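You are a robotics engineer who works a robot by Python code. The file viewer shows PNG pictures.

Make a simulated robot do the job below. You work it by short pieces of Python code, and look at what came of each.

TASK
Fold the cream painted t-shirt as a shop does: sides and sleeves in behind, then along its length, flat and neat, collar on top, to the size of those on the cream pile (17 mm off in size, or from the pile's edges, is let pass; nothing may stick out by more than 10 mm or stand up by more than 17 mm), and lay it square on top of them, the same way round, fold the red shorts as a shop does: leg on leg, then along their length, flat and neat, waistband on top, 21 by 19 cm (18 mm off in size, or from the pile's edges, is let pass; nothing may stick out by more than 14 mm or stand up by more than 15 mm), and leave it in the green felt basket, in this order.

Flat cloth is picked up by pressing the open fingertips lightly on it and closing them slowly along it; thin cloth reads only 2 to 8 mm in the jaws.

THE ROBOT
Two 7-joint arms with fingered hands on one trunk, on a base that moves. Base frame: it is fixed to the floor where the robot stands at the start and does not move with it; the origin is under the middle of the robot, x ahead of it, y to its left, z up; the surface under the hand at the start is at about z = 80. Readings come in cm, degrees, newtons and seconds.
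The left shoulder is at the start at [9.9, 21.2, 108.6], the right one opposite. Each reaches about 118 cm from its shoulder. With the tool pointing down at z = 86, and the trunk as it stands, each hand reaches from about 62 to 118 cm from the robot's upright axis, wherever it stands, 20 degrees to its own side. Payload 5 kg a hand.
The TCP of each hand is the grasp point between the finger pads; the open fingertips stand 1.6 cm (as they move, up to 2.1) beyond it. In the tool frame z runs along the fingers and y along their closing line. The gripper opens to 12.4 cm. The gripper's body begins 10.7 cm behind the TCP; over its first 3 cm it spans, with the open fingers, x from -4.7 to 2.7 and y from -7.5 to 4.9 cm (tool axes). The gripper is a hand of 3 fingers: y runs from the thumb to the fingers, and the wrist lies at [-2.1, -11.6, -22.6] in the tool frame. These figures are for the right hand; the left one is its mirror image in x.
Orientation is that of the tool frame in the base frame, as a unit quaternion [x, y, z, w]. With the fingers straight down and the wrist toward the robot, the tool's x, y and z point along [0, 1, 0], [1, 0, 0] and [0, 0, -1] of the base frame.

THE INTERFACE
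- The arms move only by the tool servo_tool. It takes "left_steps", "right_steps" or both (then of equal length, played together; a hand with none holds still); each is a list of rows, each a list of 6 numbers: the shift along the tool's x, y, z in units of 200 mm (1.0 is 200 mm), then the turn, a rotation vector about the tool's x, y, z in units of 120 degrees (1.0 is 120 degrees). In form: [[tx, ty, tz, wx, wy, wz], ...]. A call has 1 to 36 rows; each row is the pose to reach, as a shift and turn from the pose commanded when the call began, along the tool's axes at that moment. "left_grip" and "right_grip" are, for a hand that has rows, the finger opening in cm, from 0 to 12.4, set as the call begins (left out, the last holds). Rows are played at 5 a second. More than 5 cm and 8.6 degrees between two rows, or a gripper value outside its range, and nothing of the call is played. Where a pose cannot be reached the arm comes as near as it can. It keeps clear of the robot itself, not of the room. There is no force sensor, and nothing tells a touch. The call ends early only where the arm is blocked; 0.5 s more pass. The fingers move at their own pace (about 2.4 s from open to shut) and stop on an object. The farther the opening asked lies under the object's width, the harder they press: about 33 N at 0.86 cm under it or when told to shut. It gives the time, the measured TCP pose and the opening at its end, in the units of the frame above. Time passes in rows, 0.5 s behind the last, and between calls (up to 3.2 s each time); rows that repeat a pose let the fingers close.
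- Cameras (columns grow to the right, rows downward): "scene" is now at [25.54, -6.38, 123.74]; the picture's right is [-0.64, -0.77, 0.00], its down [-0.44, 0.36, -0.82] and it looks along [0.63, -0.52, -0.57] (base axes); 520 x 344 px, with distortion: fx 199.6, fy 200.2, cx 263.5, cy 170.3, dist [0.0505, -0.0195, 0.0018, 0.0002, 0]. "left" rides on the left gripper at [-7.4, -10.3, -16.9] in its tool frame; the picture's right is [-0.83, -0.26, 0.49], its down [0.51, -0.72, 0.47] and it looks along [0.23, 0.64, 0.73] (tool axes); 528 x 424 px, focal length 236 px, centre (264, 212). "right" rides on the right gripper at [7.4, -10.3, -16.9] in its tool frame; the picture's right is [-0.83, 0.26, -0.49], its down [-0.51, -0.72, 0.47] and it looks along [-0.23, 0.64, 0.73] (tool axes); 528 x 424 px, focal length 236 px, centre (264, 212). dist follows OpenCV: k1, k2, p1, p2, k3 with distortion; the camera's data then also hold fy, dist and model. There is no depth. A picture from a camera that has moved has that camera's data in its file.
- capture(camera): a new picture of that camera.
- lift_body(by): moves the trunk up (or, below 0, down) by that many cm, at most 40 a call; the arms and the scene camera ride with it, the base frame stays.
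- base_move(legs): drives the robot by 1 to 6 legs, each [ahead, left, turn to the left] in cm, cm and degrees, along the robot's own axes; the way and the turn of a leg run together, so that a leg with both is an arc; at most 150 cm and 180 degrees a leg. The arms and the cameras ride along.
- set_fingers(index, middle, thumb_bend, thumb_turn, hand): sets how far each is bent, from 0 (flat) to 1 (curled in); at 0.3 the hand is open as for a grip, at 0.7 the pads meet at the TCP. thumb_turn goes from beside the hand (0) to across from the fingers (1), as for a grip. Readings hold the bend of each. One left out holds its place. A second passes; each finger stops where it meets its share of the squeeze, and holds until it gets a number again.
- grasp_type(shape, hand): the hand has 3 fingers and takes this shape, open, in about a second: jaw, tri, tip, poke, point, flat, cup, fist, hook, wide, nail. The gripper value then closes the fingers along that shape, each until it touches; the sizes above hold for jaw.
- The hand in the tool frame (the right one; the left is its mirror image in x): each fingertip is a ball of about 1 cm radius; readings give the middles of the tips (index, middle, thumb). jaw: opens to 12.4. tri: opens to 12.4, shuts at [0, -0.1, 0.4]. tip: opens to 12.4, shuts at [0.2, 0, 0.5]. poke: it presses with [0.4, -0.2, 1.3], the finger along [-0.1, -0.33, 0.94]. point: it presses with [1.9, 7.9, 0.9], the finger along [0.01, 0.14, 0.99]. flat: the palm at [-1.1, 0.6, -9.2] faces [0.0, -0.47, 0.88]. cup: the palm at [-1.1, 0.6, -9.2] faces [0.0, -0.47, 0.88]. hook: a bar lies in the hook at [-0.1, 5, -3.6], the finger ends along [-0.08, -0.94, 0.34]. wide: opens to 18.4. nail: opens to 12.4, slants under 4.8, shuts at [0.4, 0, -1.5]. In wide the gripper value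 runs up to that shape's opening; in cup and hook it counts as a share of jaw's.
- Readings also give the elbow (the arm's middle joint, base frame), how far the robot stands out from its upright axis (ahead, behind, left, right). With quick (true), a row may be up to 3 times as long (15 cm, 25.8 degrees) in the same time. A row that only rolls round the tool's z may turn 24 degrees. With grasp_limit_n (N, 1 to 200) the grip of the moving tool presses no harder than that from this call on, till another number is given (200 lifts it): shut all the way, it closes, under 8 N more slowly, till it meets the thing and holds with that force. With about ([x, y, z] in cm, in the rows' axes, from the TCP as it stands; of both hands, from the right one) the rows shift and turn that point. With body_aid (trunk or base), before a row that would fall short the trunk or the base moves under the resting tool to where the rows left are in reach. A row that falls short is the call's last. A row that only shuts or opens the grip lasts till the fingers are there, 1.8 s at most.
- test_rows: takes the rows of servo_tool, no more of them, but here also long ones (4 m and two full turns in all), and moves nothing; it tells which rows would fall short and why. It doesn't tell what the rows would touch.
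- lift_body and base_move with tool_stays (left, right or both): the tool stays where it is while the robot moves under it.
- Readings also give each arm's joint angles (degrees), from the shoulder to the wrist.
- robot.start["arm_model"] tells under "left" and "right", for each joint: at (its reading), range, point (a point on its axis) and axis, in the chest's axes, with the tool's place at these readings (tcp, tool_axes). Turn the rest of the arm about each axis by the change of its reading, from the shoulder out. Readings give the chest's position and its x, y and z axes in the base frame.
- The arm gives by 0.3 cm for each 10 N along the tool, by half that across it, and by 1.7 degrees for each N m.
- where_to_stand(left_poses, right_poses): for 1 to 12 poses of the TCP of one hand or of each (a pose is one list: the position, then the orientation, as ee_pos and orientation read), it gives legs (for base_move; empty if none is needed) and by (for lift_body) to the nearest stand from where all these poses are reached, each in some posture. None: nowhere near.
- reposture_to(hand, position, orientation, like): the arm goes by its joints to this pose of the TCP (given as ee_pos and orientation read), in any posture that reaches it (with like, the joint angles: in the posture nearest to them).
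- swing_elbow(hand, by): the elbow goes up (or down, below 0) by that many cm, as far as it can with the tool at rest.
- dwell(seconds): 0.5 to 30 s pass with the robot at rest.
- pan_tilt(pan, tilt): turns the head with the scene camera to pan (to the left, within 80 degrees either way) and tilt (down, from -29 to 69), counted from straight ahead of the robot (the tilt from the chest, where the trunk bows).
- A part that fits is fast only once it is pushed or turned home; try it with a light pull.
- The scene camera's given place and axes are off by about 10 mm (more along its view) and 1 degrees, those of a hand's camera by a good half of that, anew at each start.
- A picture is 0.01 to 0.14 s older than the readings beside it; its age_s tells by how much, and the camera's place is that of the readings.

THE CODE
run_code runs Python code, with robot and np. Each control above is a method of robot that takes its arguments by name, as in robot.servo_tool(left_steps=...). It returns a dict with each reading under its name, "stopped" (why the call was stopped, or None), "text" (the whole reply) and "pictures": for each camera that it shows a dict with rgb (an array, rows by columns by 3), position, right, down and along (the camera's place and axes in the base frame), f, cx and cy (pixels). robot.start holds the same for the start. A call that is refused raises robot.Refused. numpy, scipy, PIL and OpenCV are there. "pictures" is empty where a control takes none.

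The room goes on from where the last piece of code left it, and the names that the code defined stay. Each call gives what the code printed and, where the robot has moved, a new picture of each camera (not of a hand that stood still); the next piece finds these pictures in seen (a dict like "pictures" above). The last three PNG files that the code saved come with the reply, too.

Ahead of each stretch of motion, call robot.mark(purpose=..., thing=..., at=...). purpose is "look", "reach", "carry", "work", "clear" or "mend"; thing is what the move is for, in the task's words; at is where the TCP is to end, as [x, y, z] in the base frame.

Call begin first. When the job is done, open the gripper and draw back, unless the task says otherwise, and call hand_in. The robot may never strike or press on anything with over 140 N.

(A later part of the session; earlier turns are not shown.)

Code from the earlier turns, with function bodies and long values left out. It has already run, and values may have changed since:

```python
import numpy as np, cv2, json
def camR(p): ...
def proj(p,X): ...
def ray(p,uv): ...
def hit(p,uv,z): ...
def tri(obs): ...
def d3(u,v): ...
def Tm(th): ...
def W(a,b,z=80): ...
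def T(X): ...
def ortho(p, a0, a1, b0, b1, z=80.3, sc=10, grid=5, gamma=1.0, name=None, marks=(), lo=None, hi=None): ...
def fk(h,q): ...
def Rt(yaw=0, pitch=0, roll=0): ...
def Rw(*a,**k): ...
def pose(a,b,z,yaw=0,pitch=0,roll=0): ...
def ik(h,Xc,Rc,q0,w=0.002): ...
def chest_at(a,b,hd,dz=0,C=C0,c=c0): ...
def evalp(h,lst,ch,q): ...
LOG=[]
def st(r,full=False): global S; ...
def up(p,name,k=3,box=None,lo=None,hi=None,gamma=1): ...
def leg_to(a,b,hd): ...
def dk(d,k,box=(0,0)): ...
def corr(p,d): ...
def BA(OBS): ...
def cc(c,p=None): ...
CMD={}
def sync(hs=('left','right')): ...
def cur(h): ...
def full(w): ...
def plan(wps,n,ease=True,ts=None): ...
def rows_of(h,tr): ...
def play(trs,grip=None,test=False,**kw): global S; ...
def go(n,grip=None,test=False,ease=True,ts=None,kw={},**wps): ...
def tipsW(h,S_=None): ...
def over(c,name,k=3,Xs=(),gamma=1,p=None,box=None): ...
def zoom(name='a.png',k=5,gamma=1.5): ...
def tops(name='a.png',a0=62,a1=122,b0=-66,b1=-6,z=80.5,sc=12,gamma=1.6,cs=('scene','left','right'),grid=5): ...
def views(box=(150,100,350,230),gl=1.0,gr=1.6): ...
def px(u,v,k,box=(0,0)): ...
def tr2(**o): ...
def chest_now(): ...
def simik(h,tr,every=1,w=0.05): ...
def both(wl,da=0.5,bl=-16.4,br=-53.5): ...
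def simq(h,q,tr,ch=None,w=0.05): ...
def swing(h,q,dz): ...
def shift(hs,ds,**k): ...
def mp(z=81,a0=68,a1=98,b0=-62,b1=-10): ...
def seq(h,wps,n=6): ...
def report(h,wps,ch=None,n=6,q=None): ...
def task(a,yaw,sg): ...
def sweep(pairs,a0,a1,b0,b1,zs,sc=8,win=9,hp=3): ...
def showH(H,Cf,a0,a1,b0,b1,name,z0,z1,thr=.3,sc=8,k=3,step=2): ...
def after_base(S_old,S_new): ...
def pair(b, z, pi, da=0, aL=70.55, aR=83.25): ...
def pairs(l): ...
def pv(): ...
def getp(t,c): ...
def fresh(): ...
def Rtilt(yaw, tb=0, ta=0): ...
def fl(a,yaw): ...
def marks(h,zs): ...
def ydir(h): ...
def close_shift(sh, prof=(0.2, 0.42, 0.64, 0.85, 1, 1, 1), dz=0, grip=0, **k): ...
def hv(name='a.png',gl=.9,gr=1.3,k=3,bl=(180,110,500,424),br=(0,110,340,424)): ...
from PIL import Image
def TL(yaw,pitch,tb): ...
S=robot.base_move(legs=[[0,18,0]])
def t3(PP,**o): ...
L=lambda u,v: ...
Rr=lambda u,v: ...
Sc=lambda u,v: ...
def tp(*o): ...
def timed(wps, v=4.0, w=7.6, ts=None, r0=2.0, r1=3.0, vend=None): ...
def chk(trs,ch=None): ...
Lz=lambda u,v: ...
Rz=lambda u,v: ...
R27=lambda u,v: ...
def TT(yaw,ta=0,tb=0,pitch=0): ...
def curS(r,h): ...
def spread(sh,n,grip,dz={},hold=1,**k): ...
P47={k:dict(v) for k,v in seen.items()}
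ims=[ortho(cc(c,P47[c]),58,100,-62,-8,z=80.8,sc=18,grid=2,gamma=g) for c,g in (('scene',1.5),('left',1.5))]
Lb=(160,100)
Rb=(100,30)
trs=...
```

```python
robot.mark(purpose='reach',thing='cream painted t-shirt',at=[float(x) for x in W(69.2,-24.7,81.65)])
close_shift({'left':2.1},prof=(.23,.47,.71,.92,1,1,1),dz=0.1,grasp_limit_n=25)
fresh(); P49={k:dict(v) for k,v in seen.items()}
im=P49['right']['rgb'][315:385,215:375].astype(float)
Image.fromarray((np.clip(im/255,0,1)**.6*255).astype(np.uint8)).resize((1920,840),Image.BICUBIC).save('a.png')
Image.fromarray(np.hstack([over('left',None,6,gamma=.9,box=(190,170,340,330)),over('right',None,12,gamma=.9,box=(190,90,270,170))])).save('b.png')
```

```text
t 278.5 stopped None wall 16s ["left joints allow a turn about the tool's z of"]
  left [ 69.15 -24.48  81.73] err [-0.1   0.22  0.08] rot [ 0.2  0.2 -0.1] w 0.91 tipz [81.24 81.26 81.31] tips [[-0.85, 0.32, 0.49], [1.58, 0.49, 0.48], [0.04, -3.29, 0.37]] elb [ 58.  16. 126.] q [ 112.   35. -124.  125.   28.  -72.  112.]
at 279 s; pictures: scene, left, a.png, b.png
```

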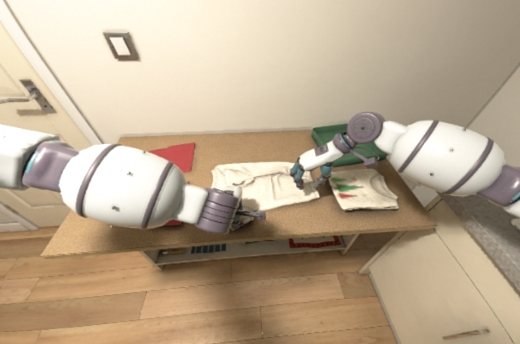

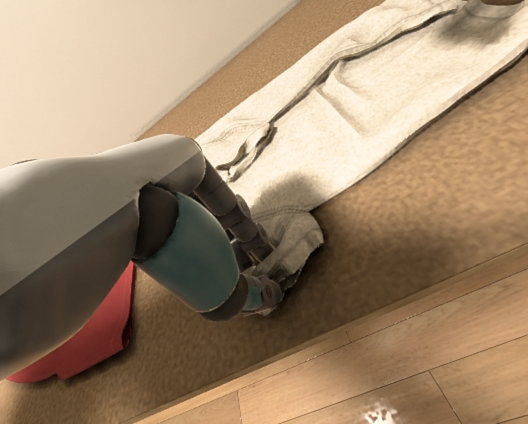

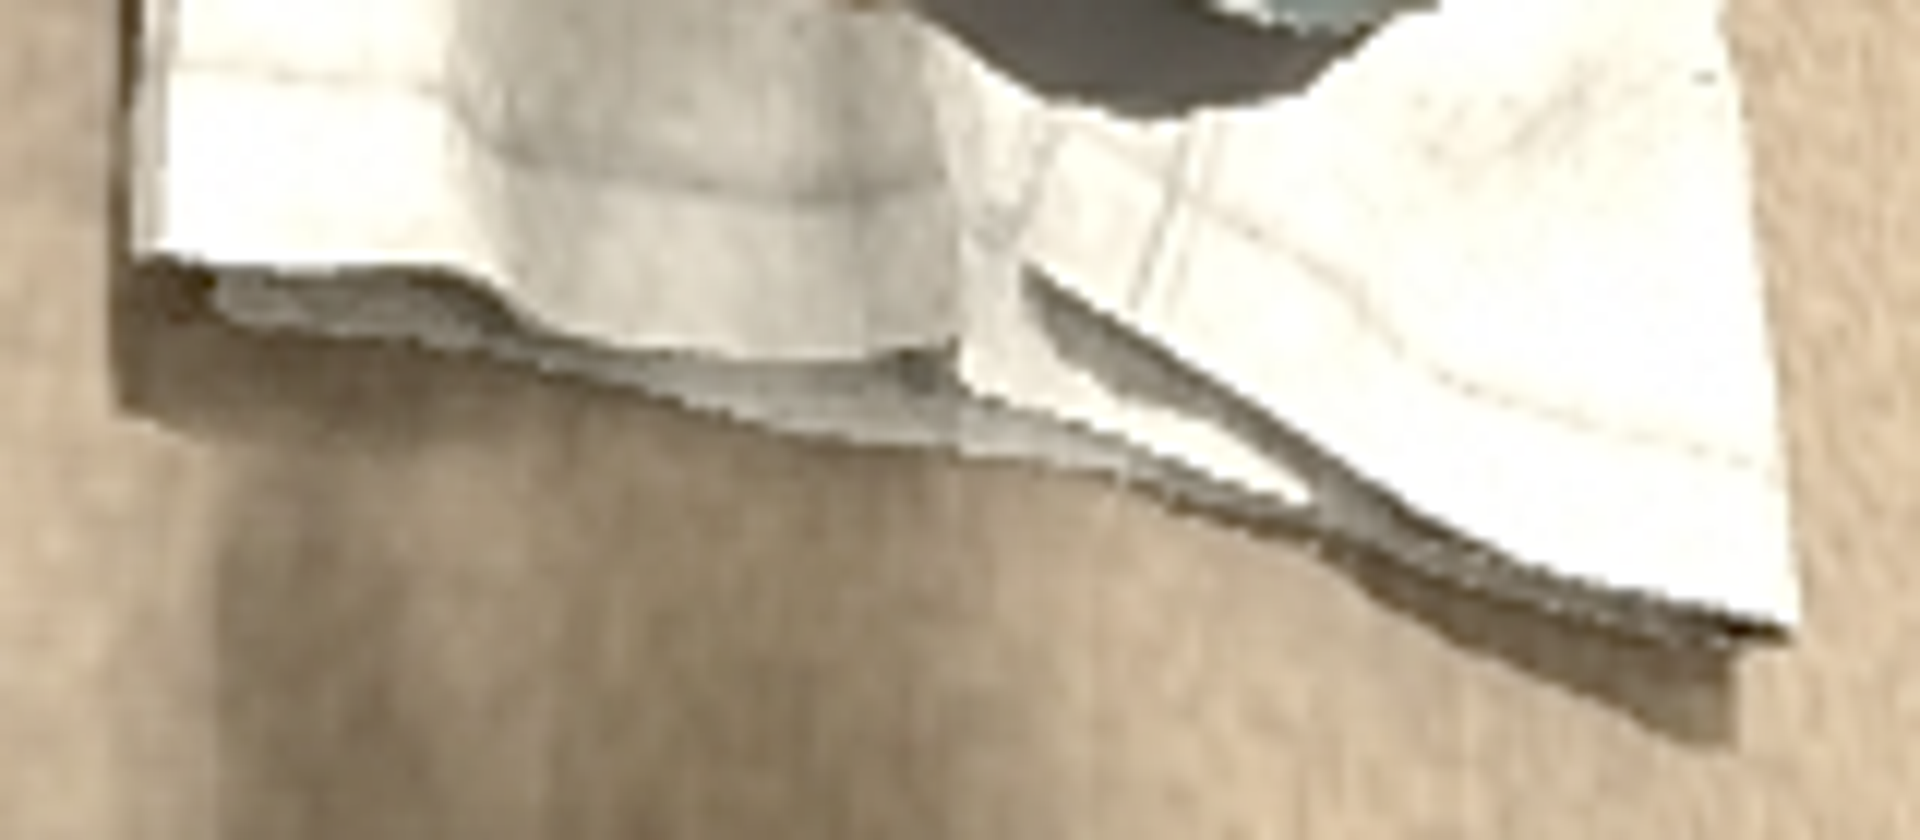

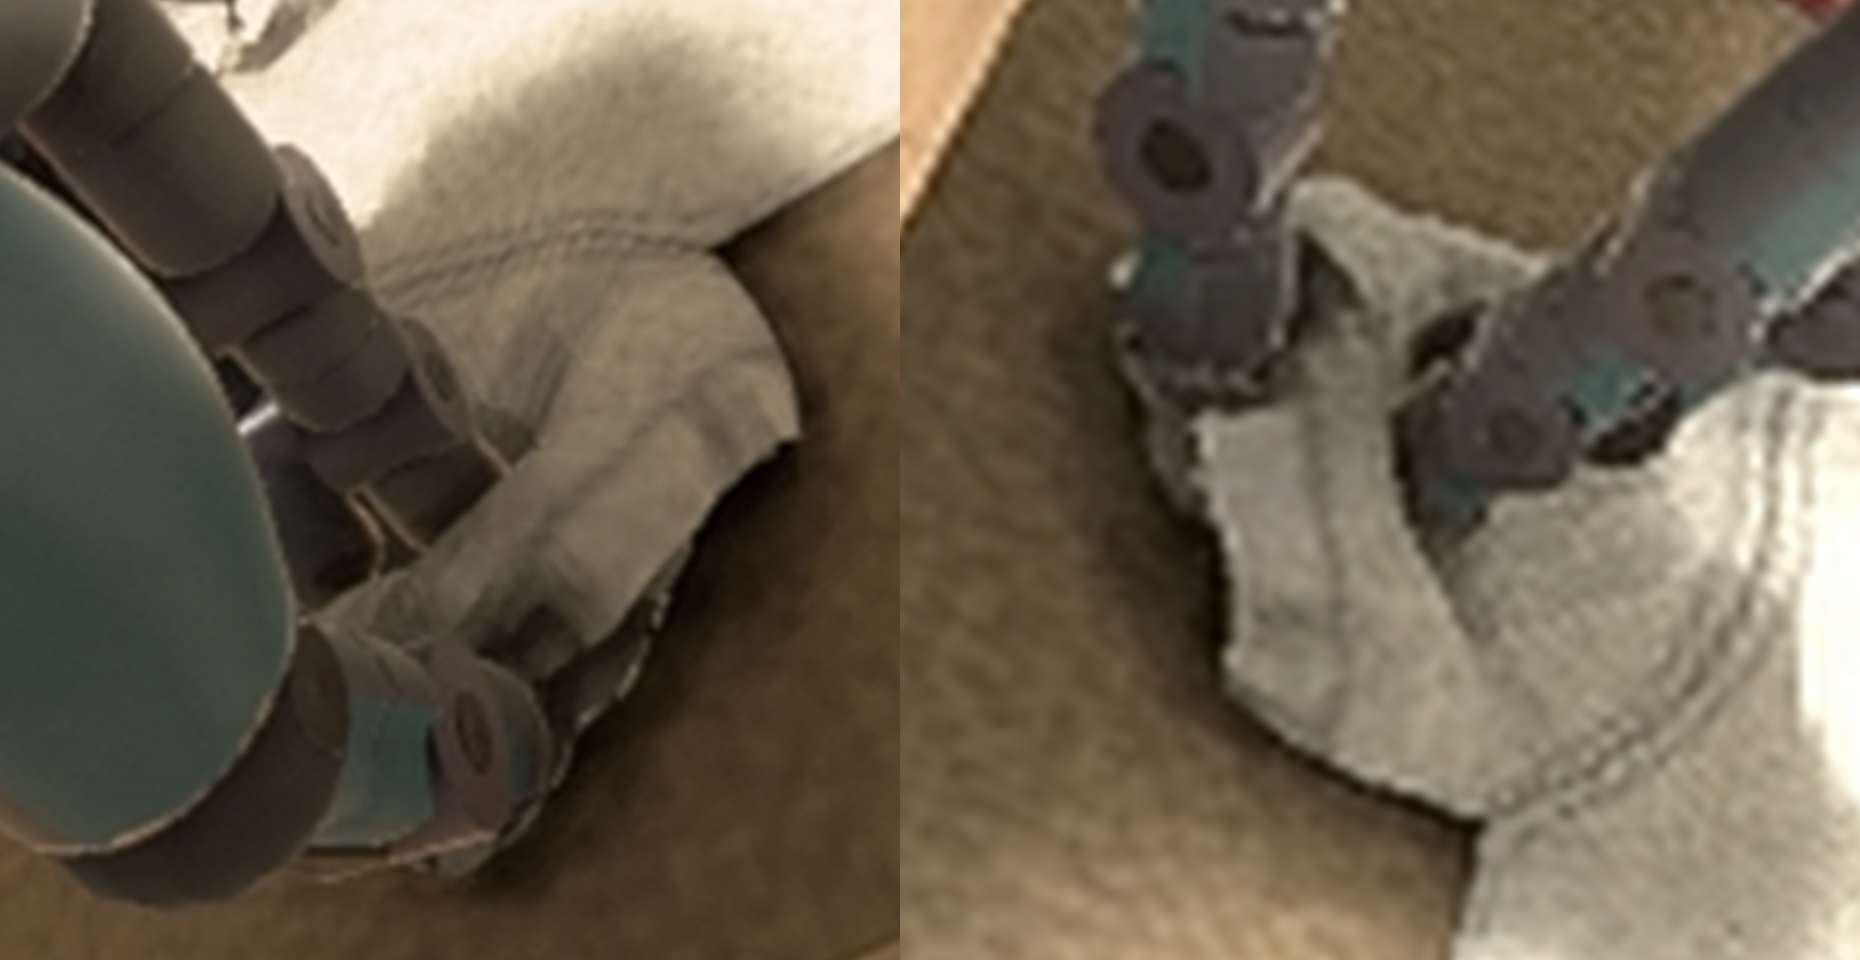

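```python
for i,r in enumerate(LOG):
    for h in ('left','right'):
        t=r.get(h+'_fingertips')
        if t and abs(t[2][1]+t[0][1])>1.0:
            for j in (i-1,i,i+1,i+2):
                if j<len(LOG): print(j,h,LOG[j]['t'],curS(LOG[j],h).round(2).tolist(),LOG[j][h+'_gripper_width'],LOG[j][h+'_fingertips'])
            print()
print({k:v for k,v in S.items() if k.startswith('left') and k not in ('left_fingertips',)})
```

```text
.63, -90.05, 30.09, -0.01] 0.0 [[-0.88, 0.14, 0.34], [1.65, 0.05, 0.47], [-0.02, -1.9, 0.25]]
37 left 112.2 [70.68, -72.5, 95.44, -89.71, 36.54, 0.01] 0.0 [[-0.88, 0.14, 0.34], [1.65, 0.05, 0.47], [-0.02, -1.9, 0.25]]
38 left 115.6 [70.51, -64.84, 87.07, -89.91, 43.03, -0.07] 0.0 [[-0.88, 0.14, 0.34], [1.78, 0.0, 0.44], [-0.02, -1.9, 0.25]]

35 right 105.8 [83.31, -78.28, 107.06, 90.31, -29.74, 0.29] 0.39 [[0.73, 1.83, 0.33], [-1.67, 0.75, 0.57], [0.3, -0.52, 0.21]]
36 right 107.3 [83.32, -78.29, 107.05, 90.31, -29.74, 0.29] 0.39 [[0.73, 1.83, 0.33], [-1.67, 0.75, 0.57], [0.3, -0.52, 0.21]]
37 right 112.2 [83.21, -71.53, 95.15, 90.07, -36.71, 0.13] 0.38 [[0.73, 1.83, 0.33], [-1.67, 0.75, 0.57], [0.3, -0.52, 0.21]]
38 right 115.6 [83.43, -64.13, 86.54, 90.17, -43.01, -0.01] 0.33 [[0.79, 1.68, 0.36], [-1.67, 0.75, 0.57], [0.3, -0.52, 0.21]]

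36 left 107.3 [70.67, -79.04, 107.63, -90.05, 30.09, -0.01] 0.0 [[-0.88, 0.14, 0.34], [1.65, 0.05, 0.47], [-0.02, -1.9, 0.25]]
37 left 112.2 [70.68, -72.5, 95.44, -89.71, 36.54, 0.01] 0.0 [[-0.88, 0.14, 0.34], [1.65, 0.05, 0.47], [-0.02, -1.9, 0.25]]
38 left 115.6 [70.51, -64.84, 87.07, -89.91, 43.03, -0.07] 0.0 [[-0.88, 0.14, 0.34], [1.78, 0.0, 0.44], [-0.02, -1.9, 0.25]]
39 left 117.2 [70.51, -63.25, 86.51, -90.05, 43.02, -0.02] 0.0 [[-0.88, 0.14, 0.34], [1.77, 0.09, 0.37], [-0.02, -1.9, 0.25]]

36 right 107.3 [83.32, -78.29, 107.05, 90.31, -29.74, 0.29] 0.39 [[0.73, 1.83, 0.33], [-1.67, 0.75, 0.57], [0.3, -0.52, 0.21]]
37 right 112.2 [83.21, -71.53, 95.15, 90.07, -36.71, 0.13] 0.38 [[0.73, 1.83, 0.33], [-1.67, 0.75, 0.57], [0.3, -0.52, 0.21]]
38 right 115.6 [83.43, -64.13, 86.54, 90.17, -43.01, -0.01] 0.33 [[0.79, 1.68, 0.36], [-1.67, 0.75, 0.57], [0.3, -0.52, 0.21]]
39 right 117.2 [83.13, -62.93, 86.09, 90.17, -43.01, -0.01] 0.25 [[0.74, 1.72, 0.34], [-1.82, 0.61, 0.43], [0.3, -0.52, 0.21]]

37 left 112.2 [70.68, -72.5, 95.44, -89.71, 36.54, 0.01] 0.0 [[-0.88, 0.14, 0.34], [1.65, 0.05, 0.47], [-0.02, -1.9, 0.25]]
38 left 115.6 [70.51, -64.84, 87.07, -89.91, 43.03, -0.07] 0.0 [[-0.88, 0.14, 0.34], [1.78, 0.0, 0.44], [-0.02, -1.9, 0.25]]
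39 left 117.2 [70.51, -63.25, 86.51, -90.05, 43.02, -0.02] 0.0 [[-0.88, 0.14, 0.34], [1.77, 0.09, 0.37], [-0.02, -1.9, 0.25]]
40 left 118.1 [70.6, -62.73, 86.59, -90.03, 42.81, -0.08] 2.38 [[-0.87, 2.35, 0.46], [1.61, 2.31, 0.5], [-0.02, -2.04, 0.35]]

37 right 112.2 [83.21, -71.53, 95.15, 90.07, -36.71, 0.13] 0.38 [[0.73, 1.83, 0.33], [-1.67, 0.75, 0.57], [0.3, -0.52, 0.21]]
38 right 115.6 [83.43, -64.13, 86.54, 90.17, -43.01, -0.01] 0.33 [[0.79, 1.68, 0.36], [-1.67, 0.75, 0.57], [0.3, -0.52, 0.21]]
39 right 117.2 [83.13, -62.93, 86.09, 90.17, -43.01, -0.01] 0.25 [[0.74, 1.72, 0.34], [-1.82, 0.61, 0.43], [0.3, -0.52, 0.21]]
40 right 118.1 [83.22, -62.31, 86.38, 90.12, -42.99, -0.16] 2.13 [[0.86, 1.86, 0.54], [-1.49, 2.16, 0.48], [-0.02, -2.42, 0.39]]

38 left 115.6 [70.51, -64.84, 87.07, -89.91, 43.03, -0.07] 0.0 [[-0.88, 0.14, 0.34], [1.78, 0.0, 0.44], [-0.02, -1.9, 0.25]]
39 left 117.2 [70.51, -63.25, 86.51, -90.05, 43.02, -0.02] 0.0 [[-0.88, 0.14, 0.34], [1.77, 0.09, 0.37], [-0.02, -1.9, 0.25]]
40 left 118.1 [70.6, -62.73, 86.59, -90.03, 42.81, -0.08] 2.38 [[-0.87, 2.35, 0.46], [1.61, 2.31, 0.5], [-0.02, -2.04, 0.35]]
41 left 121.8 [74.0, -56.18, 100.14, -89.82, -0.05, 0.22] 4.42 [[-0.89, 3.13, 0.57], [1.58, 3.13, 0.58], [-0.06, -3.19, 0.31]]

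38 right 115.6 [83.43, -64.13, 86.54, 90.17, -43.01, -0.01] 0.33 [[0.79, 1.68, 0.36], [-1.67, 0.75, 0.57], [0.3, -0.52, 0.21]]
39 right 117.2 [83.13, -62.93, 86.09, 90.17, -43.01, -0.01] 0.25 [[0.74, 1.72, 0.34], [-1.82, 0.61, 0.43], [0.3, -0.52, 0.21]]
40 right 118.1 [83.22, -62.31, 86.38, 90.12, -42.99, -0.16] 2.13 [[0.86, 1.86, 0.54], [-1.49, 2.16, 0.48], [-0.02, -2.42, 0.39]]
41 right 121.8 [88.04, -63.24, 100.72, 90.07, -24.99, -0.11] 4.24 [[0.95, 3.01, 0.44], [-1.53, 2.94, 0.45], [-0.02, -3.15, 0.41]]

44 left 129.4 [68.12, -79.13, 86.73, -24.81, 0.94, -0.11] 0.53 [[-0.9, 0.92, 0.44], [1.61, 1.23, 0.47], [0.01, -1.61, 0.46]]
45 left 142.7 [69.44, -79.23, 88.1, -25.11, 13.88, 0.03] 0.01 [[-1.02, 0.37, 0.44], [1.73, 0.33, 0.46], [0.03, -1.4, 0.41]]
46 left 144.1 [69.44, -79.23, 88.12, -25.11, 13.88, 0.03] 0.01 [[-1.02, 0.37, 0.44], [1.73, 0.33, 0.46], [0.03, -1.4, 0.41]]
47 left 146.1 [69.44, -79.23, 88.11, -25.11, 13.88, 0.03] 0.01 [[-1.02, 0.37, 0.44], [1.73, 0.33, 0.46], [0.03, -1.4, 0.41]]

45 left 142.7 [69.44, -79.23, 88.1, -25.11, 13.88, 0.03] 0.01 [[-1.02, 0.37, 0.44], [1.73, 0.33, 0.46], [0.03, -1.4, 0.41]]
46 left 144.1 [69.44, -79.23, 88.12, -25.11, 13.88, 0.03] 0.01 [[-1.02, 0.37, 0.44], [1.73, 0.33, 0.46], [0.03, -1.4, 0.41]]
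47 left 146.1 [69.44, -79.23, 88.11, -25.11, 13.88, 0.03] 0.01 [[-1.02, 0.37, 0.44], [1.73, 0.33, 0.46], [0.03, -1.4, 0.41]]
48 left 148.5 [69.29, -74.77, 95.22, -25.13, 12.1, -0.15] 0.01 [[-1.02, 0.37, 0.44], [1.73, 0.33, 0.46], [0.03, -1.4, 0.41]]

46 left 144.1 [69.44, -79.23, 88.12, -25.11, 13.88, 0.03] 0.01 [[-1.02, 0.37, 0.44], [1.73, 0.33, 0.46], [0.03, -1.4, 0.41]]
47 left 146.1 [69.44, -79.23, 88.11, -25.11, 13.88, 0.03] 0.01 [[-1.02, 0.37, 0.44], [1.73, 0.33, 0.46], [0.03, -1.4, 0.41]]
48 left 148.5 [69.29, -74.77, 95.22, -25.13, 12.1, -0.15] 0.01 [[-1.02, 0.37, 0.44], [1.73, 0.33, 0.46], [0.03, -1.4, 0.41]]
49 left 152.6 [70.36, -44.0, 88.53, -12.37, 23.86, -41.54] 0.01 [[-1.0, 0.33, 0.51], [1.73, 0.33, 0.46], [0.21, -1.34, 0.4]]

47 left 146.1 [69.44, -79.23, 88.11, -25.11, 13.88, 0.03] 0.01 [[-1.02, 0.37, 0.44], [1.73, 0.33, 0.46], [0.03, -1.4, 0.41]]
48 left 148.5 [69.29, -74.77, 95.22, -25.13, 12.1, -0.15] 0.01 [[-1.02, 0.37, 0.44], [1.73, 0.33, 0.46], [0.03, -1.4, 0.41]]
49 left 152.6 [70.36, -44.0, 88.53, -12.37, 23.86, -41.54] 0.01 [[-1.0, 0.33, 0.51], [1.73, 0.33, 0.46], [0.21, -1.34, 0.4]]
50 left 155.1 [70.47, -26.37, 88.52, -12.11, 24.11, -41.52] 0.01 [[-1.0, 0.33, 0.51], [1.73, 0.33, 0.46], [0.21, -1.34, 0.4]]

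48 left 148.5 [69.29, -74.77, 95.22, -25.13, 12.1, -0.15] 0.01 [[-1.02, 0.37, 0.44], [1.73, 0.33, 0.46], [0.03, -1.4, 0.41]]
49 left 152.6 [70.36, -44.0, 88.53, -12.37, 23.86, -41.54] 0.01 [[-1.0, 0.33, 0.51], [1.73, 0.33, 0.46], [0.21, -1.34, 0.4]]
50 left 155.1 [70.47, -26.37, 88.52, -12.11, 24.11, -41.52] 0.01 [[-1.0, 0.33, 0.51], [1.73, 0.33, 0.46], [0.21, -1.34, 0.4]]
51 left 157.6 [70.65, -23.67, 91.47, -1.18, 27.01, -67.79] 0.01 [[-1.0, 0.33, 0.51], [1.7, 0.39, 0.57], [0.21, -1.34, 0.4]]

49 left 152.6 [70.36, -44.0, 88.53, -12.37, 23.86, -41.54] 0.01 [[-1.0, 0.33, 0.51], [1.73, 0.33, 0.46], [0.21, -1.34, 0.4]]
50 left 155.1 [70.47, -26.37, 88.52, -12.11, 24.11, -41.52] 0.01 [[-1.0, 0.33, 0.51], [1.73, 0.33, 0.46], [0.21, -1.34, 0.4]]
51 left 157.6 [70.65, -23.67, 91.47, -1.18, 27.01, -67.79] 0.01 [[-1.0, 0.33, 0.51], [1.7, 0.39, 0.57], [0.21, -1.34, 0.4]]
52 left 160.1 [69.43, -12.87, 97.42, -11.21, 20.69, -41.67] 3.5 [[-0.79, 2.77, 0.46], [1.59, 2.7, 0.46], [0.03, -2.85, 0.31]]

50 left 155.1 [70.47, -26.37, 88.52, -12.11, 24.11, -41.52] 0.01 [[-1.0, 0.33, 0.51], [1.73, 0.33, 0.46], [0.21, -1.34, 0.4]]
51 left 157.6 [70.65, -23.67, 91.47, -1.18, 27.01, -67.79] 0.01 [[-1.0, 0.33, 0.51], [1.7, 0.39, 0.57], [0.21, -1.34, 0.4]]
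52 left 160.1 [69.43, -12.87, 97.42, -11.21, 20.69, -41.67] 3.5 [[-0.79, 2.77, 0.46], [1.59, 2.7, 0.46], [0.03, -2.85, 0.31]]
53 left 164.2 [79.24, -31.08, 86.63, -0.39, 0.73, 17.77] 8.57 [[-0.8, 5.33, 0.61], [1.57, 5.34, 0.52], [-0.11, -5.31, 0.35]]

92 left 276.6 [67.2, -24.54, 81.72, -0.01, 0.54, -0.22] 4.46 [[-0.84, 3.25, 0.56], [1.56, 3.18, 0.47], [0.04, -3.29, 0.37]]
93 left 278.5 [69.15, -24.48, 81.73, 0.08, 0.79, 0.16] 0.91 [[-0.85, 0.32, 0.49], [1.58, 0.49, 0.48], [0.04, -3.29, 0.37]]

{'left_ee_pos': [53.65, -50.02, 81.73], 'left_orientation': [0.836, 0.549, 0.005, 0.005], 'left_gripper_width': 0.91, 'left_shape': 'jaw', 'left_bend': [0.7, 0.71, 0.57, 1.0], 'left_joint angles': [111.9, 34.6, -124.5, 124.6, 27.8, -71.7, 111.7], 'left_elbow': [59.48, -8.26, 125.99], "left joints allow a turn about the tool's z of": [70.0, -80.0]}
at 279 s; pictures: none, as the robot has not moved
```

```python
c=cur('left')
pre=np.array([c+full(d) for d in [(0.15,0,.12),(.35,0,.24),(.55,0,.34),(.7,0,.44),(.85,0,.6)]])
sv=CMD['left']; CMD['left']=(W(*pre[-1][:3]),Rw(*pre[-1][3:]))
tr=timed({'left':[(71.5,-24.6,84.6,0,-3,0),(75,-24.6,87.2,0,-9,0),(78.5,-24.6,88.0,0,-15,0)]},v=1.5,r0=1.5)['left']
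CMD['left']=sv
trs={'left':np.vstack([pre,tr])}
chk(trs)
robot.mark(purpose='work',thing='cream painted t-shirt',at=[float(x) for x in W(78.5,-24.6,88)])
play(trs,grip=0)
fresh(); P50={k:dict(v) for k,v in seen.items()}
Image.fromarray(over('right',None,6,gamma=1.3,box=(160,60,400,380))).save('a.png')
Image.fromarray(over('left',None,4,gamma=1,box=(130,30,528,424))).save('b.png')
```

```text
left 15 rows; maxstep 5.0 |q6|min 61.0 err 0.1 marg 20.0 end [ 119.   33. -117.  108.   63.  -61.   85.] elb [ 59.  15. 131.]
t 282.1 stopped None wall 59s ["left joints allow a turn about the tool's z of"]
  left [ 78.61 -24.47  87.94] err [ 0.11  0.13 -0.06] rot [ 0.  -0.3  0.2] w 0.0 tipz [87.58 87.82 88.27] tips [[-0.71, 0.09, 0.35], [1.5, -0.28, 0.19], [0.1, -1.75, 0.13]] elb [ 59.  15. 133.] q [ 120.   33. -120.  108.   64.  -59.   86.]
at 282 s; pictures: scene, left, a.png, b.png
```

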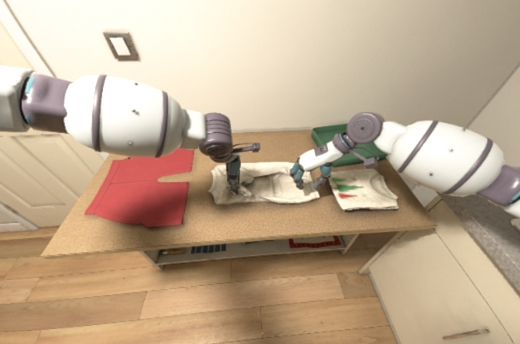

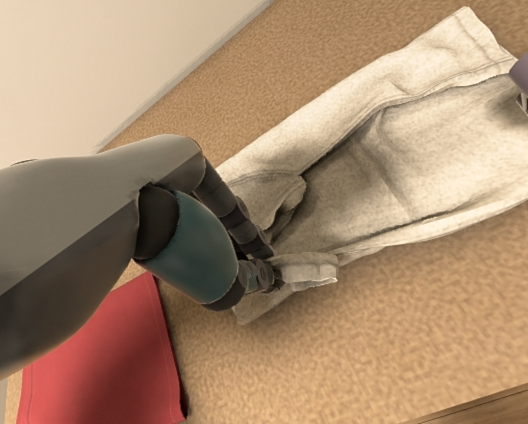

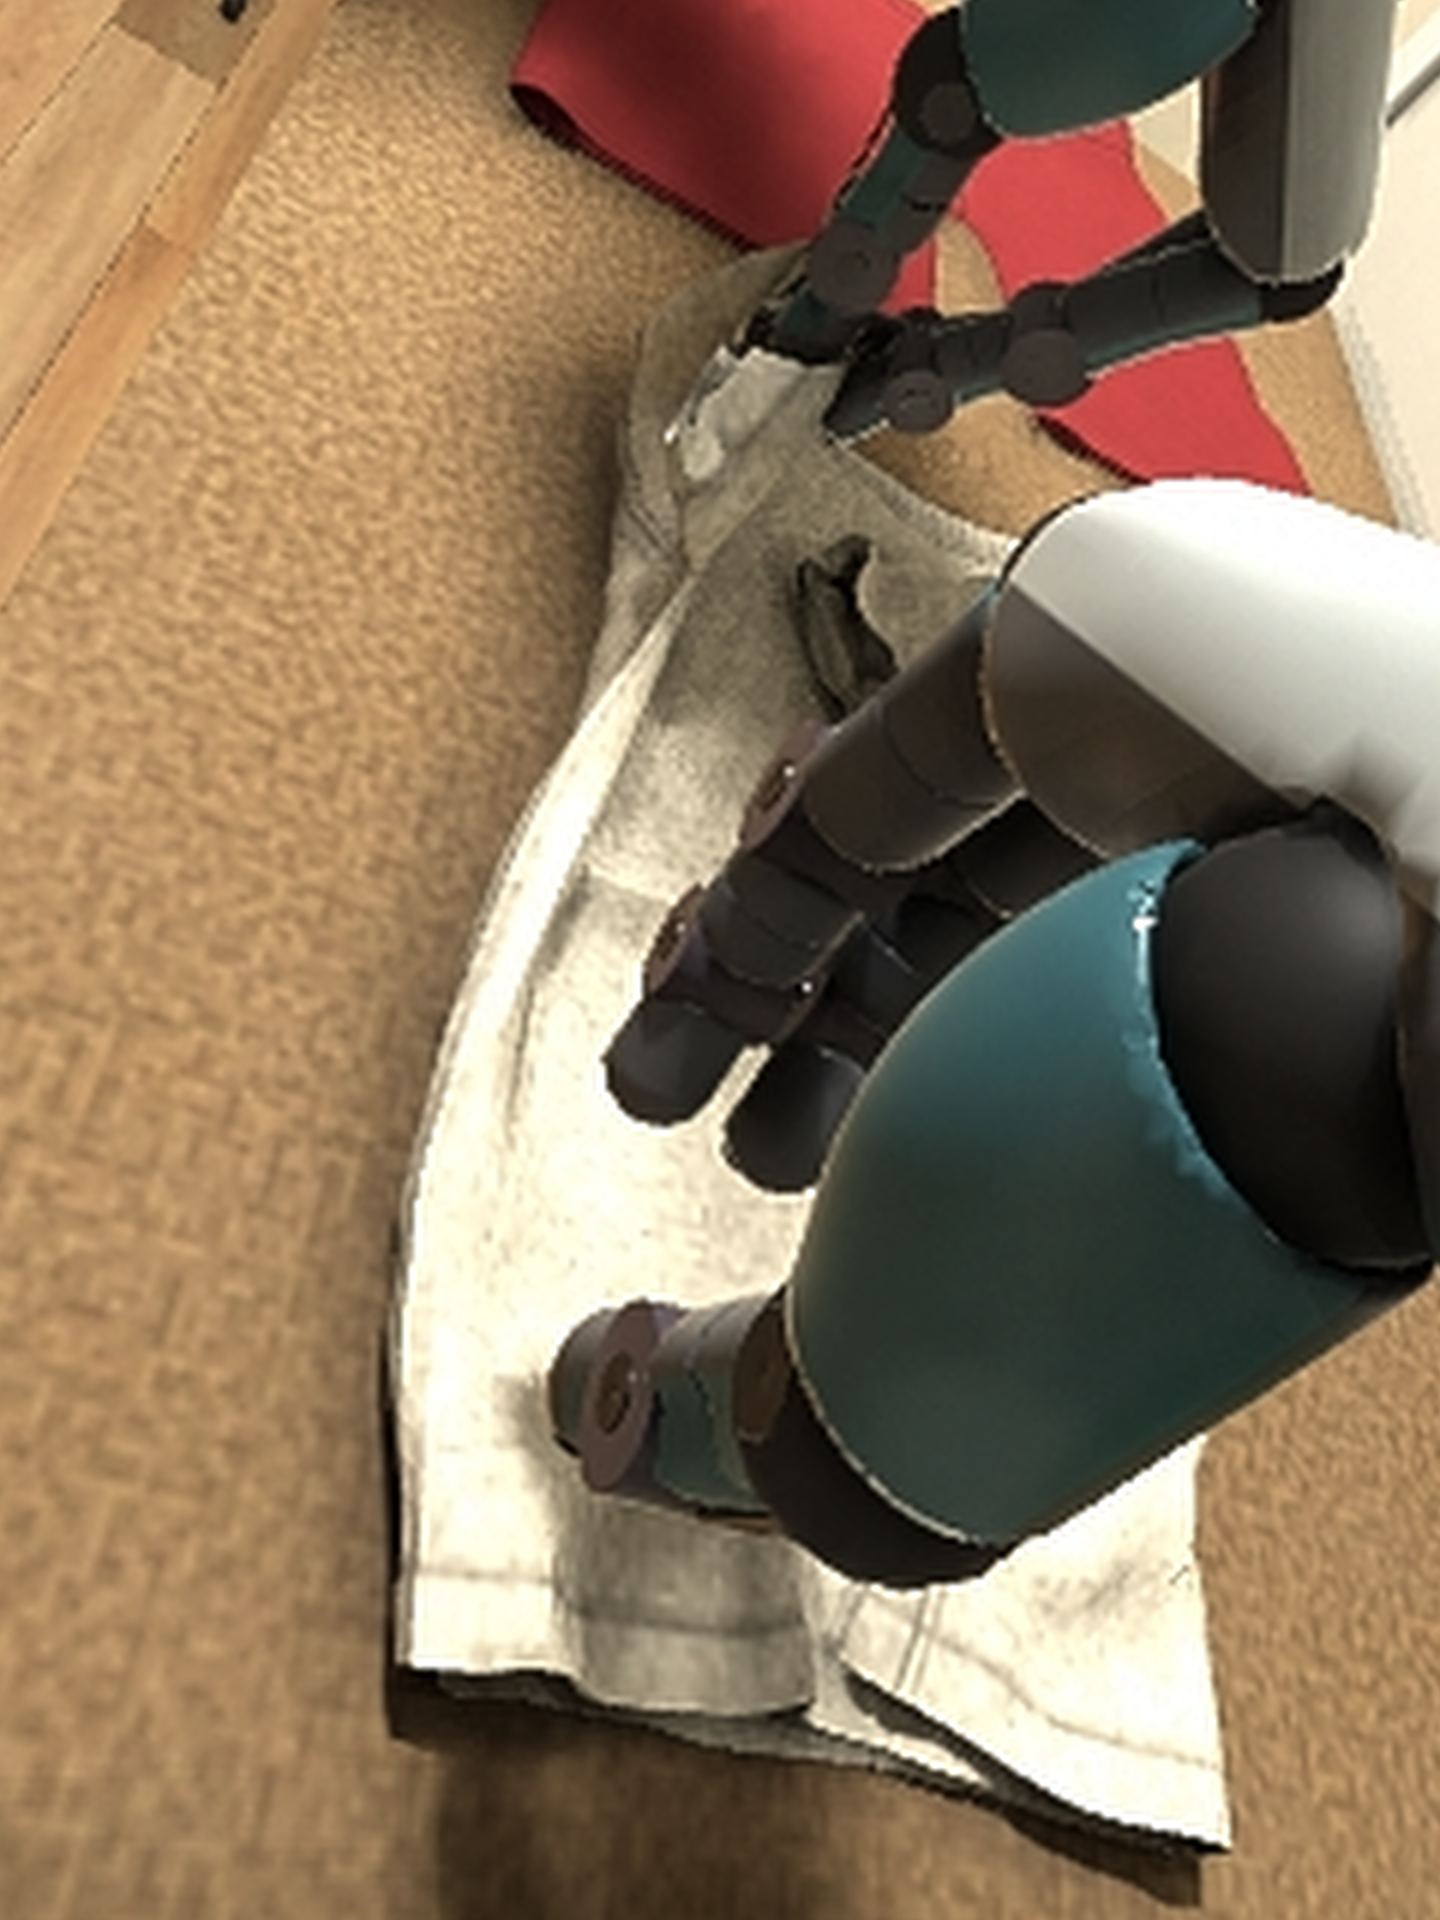

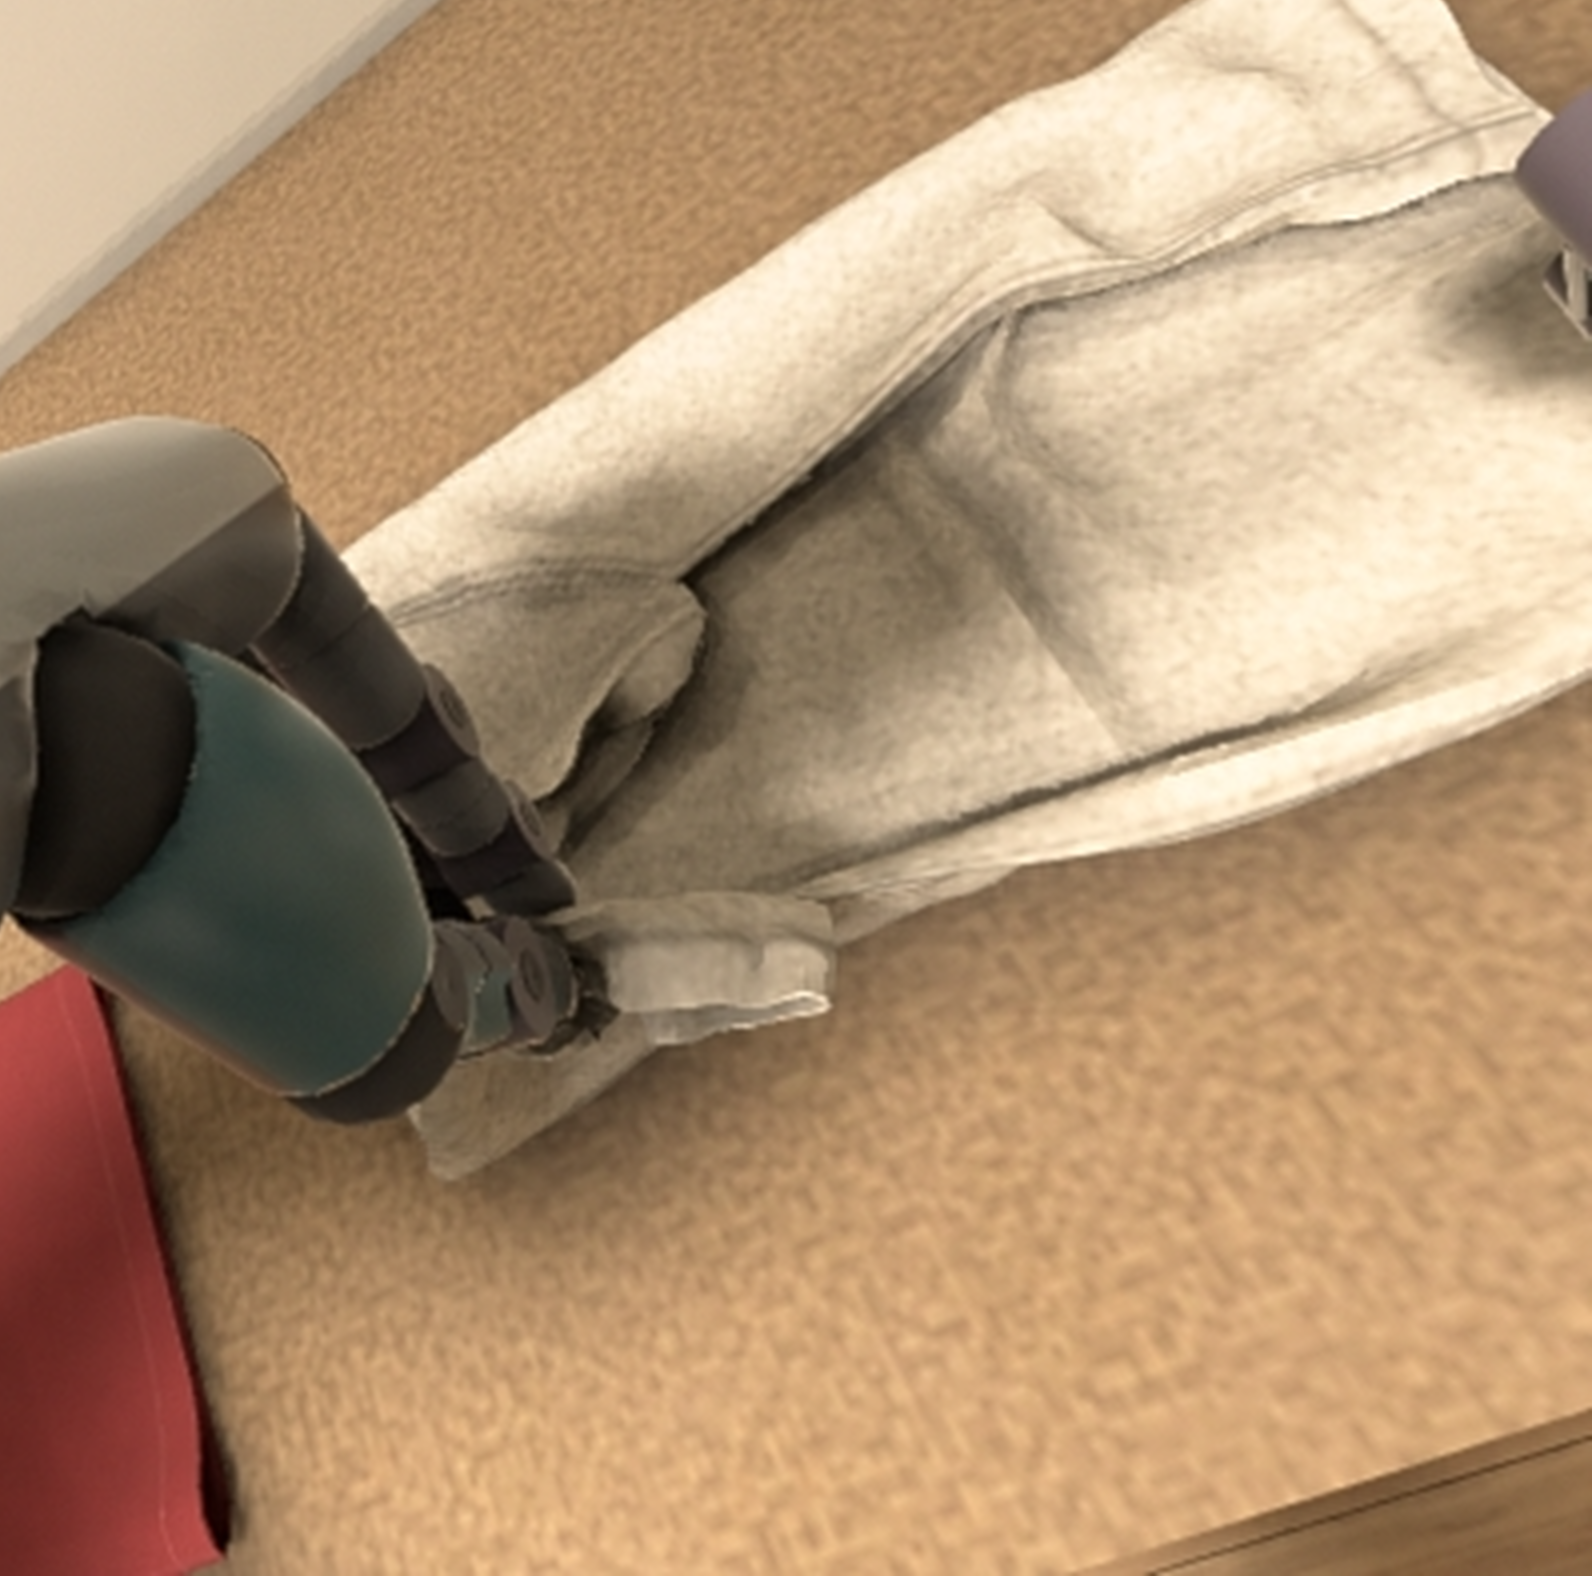

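```python
ims=[ortho(cc(c,P50[c]),68,100,-62,-8,z=81.0,sc=18,grid=2,gamma=g) for c,g in (('scene',1.5),('left',1.5),('right',1.8))]
Image.fromarray(np.vstack(ims)).save('a.png')
print('armpit',tp((P50,'left',px(832,905,4,(130,30))),(P50,'right',px(685,565,6,(160,60)))))
print('undercuff',tp((P50,'left',px(828,1000,4,(130,30))),(P50,'right',px(668,440,6,(160,60)))))
```

```text
armpit ([75.82, -30.59, 84.7], [[0.0, 0.1], [0.0, 0.0]])
undercuff ([73.86, -29.72, 87.02], [[0.2, 0.6], [0.3, 0.2]])
at 282 s; pictures: a.png
```

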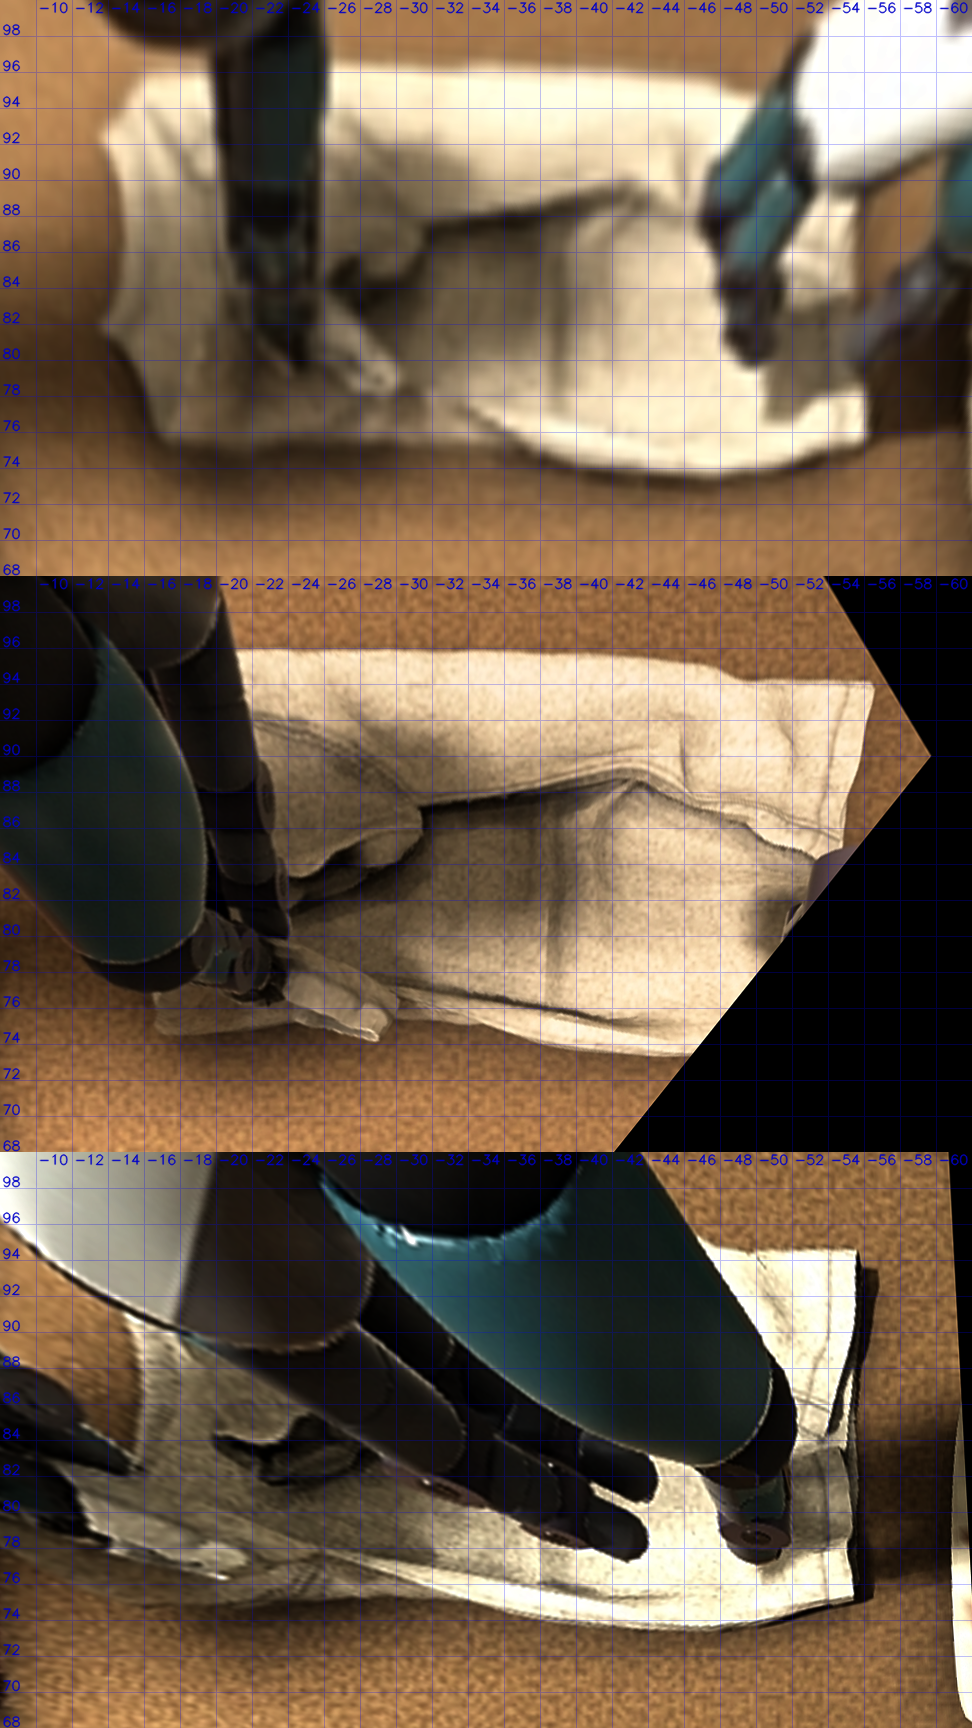

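```python
trs=timed({'left':[(82,-24.6,87.3,0,-21,0),(85.3,-24.6,85.6,0,-27,0),(87.0,-24.6,84.1,0,-30,0)],
 'right':[(73.6,-48,88.2,80,0,0),(72.0,-45,86.5,80,0,0),(71.5,-43.5,85,80,0,0)]},v=1.3,vend=0.6,ts=[.35,.72,1])
chk(trs)
robot.mark(purpose='work',thing='cream painted t-shirt',at=[float(x) for x in W(87,-24.6,84.1)])
play(trs,grip={'right':2})
fresh(); P51={k:dict(v) for k,v in seen.items()}
ims=[ortho(cc(c,P51[c]),68,100,-62,-8,z=81.0,sc=18,grid=2,gamma=g) for c,g in (('scene',1.5),('left',1.5),('right',1.8))]
Image.fromarray(np.vstack(ims)).save('a.png')
Image.fromarray(over('left',None,4,gamma=1.2,box=(130,30,528,424))).save('b.png')
```

```text
left 11 rows; maxstep 4.0 |q6|min 59.0 err 0.1 marg 27.0 end [ 113.   24. -114.   80.   88.  -62.   57.] elb [ 62.   8. 127.]
right 11 rows; maxstep 1.0 |q6|min 58.0 err 0.0 marg 34.0 end [ 71.  54. -64. 110.  85. -58. -35.] elb [ 41. -88. 109.]
t 285.0 stopped None wall 47s ["left joints allow a turn about the tool's z of", "right joints allow a turn about the tool's z of"]
  left [ 86.94 -24.52  84.14] err [-0.06  0.08  0.04] rot [-0.2  0.1  0.3] w 0.0 tipz [83.79 84.11 84.9 ] tips [[-0.71, 0.09, 0.35], [1.5, -0.28, 0.19], [0.1, -1.75, 0.13]] elb [ 62.   8. 128.] q [ 114.   24. -116.   80.   89.  -61.   57.]
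  right [ 71.64 -43.7   85.01] err [ 0.14 -0.2   0.01] rot [ 0.1 -0.  -0.4] w 2.01 tipz [84.55 84.57 84.72] tips [[0.82, 1.88, 0.46], [-1.49, 1.95, 0.44], [0.03, -2.15, 0.29]] elb [ 41. -87. 109.] q [ 72.  54. -64. 110.  85. -58. -35.]
at 285 s; pictures: scene, right, left, a.png, b.png
```

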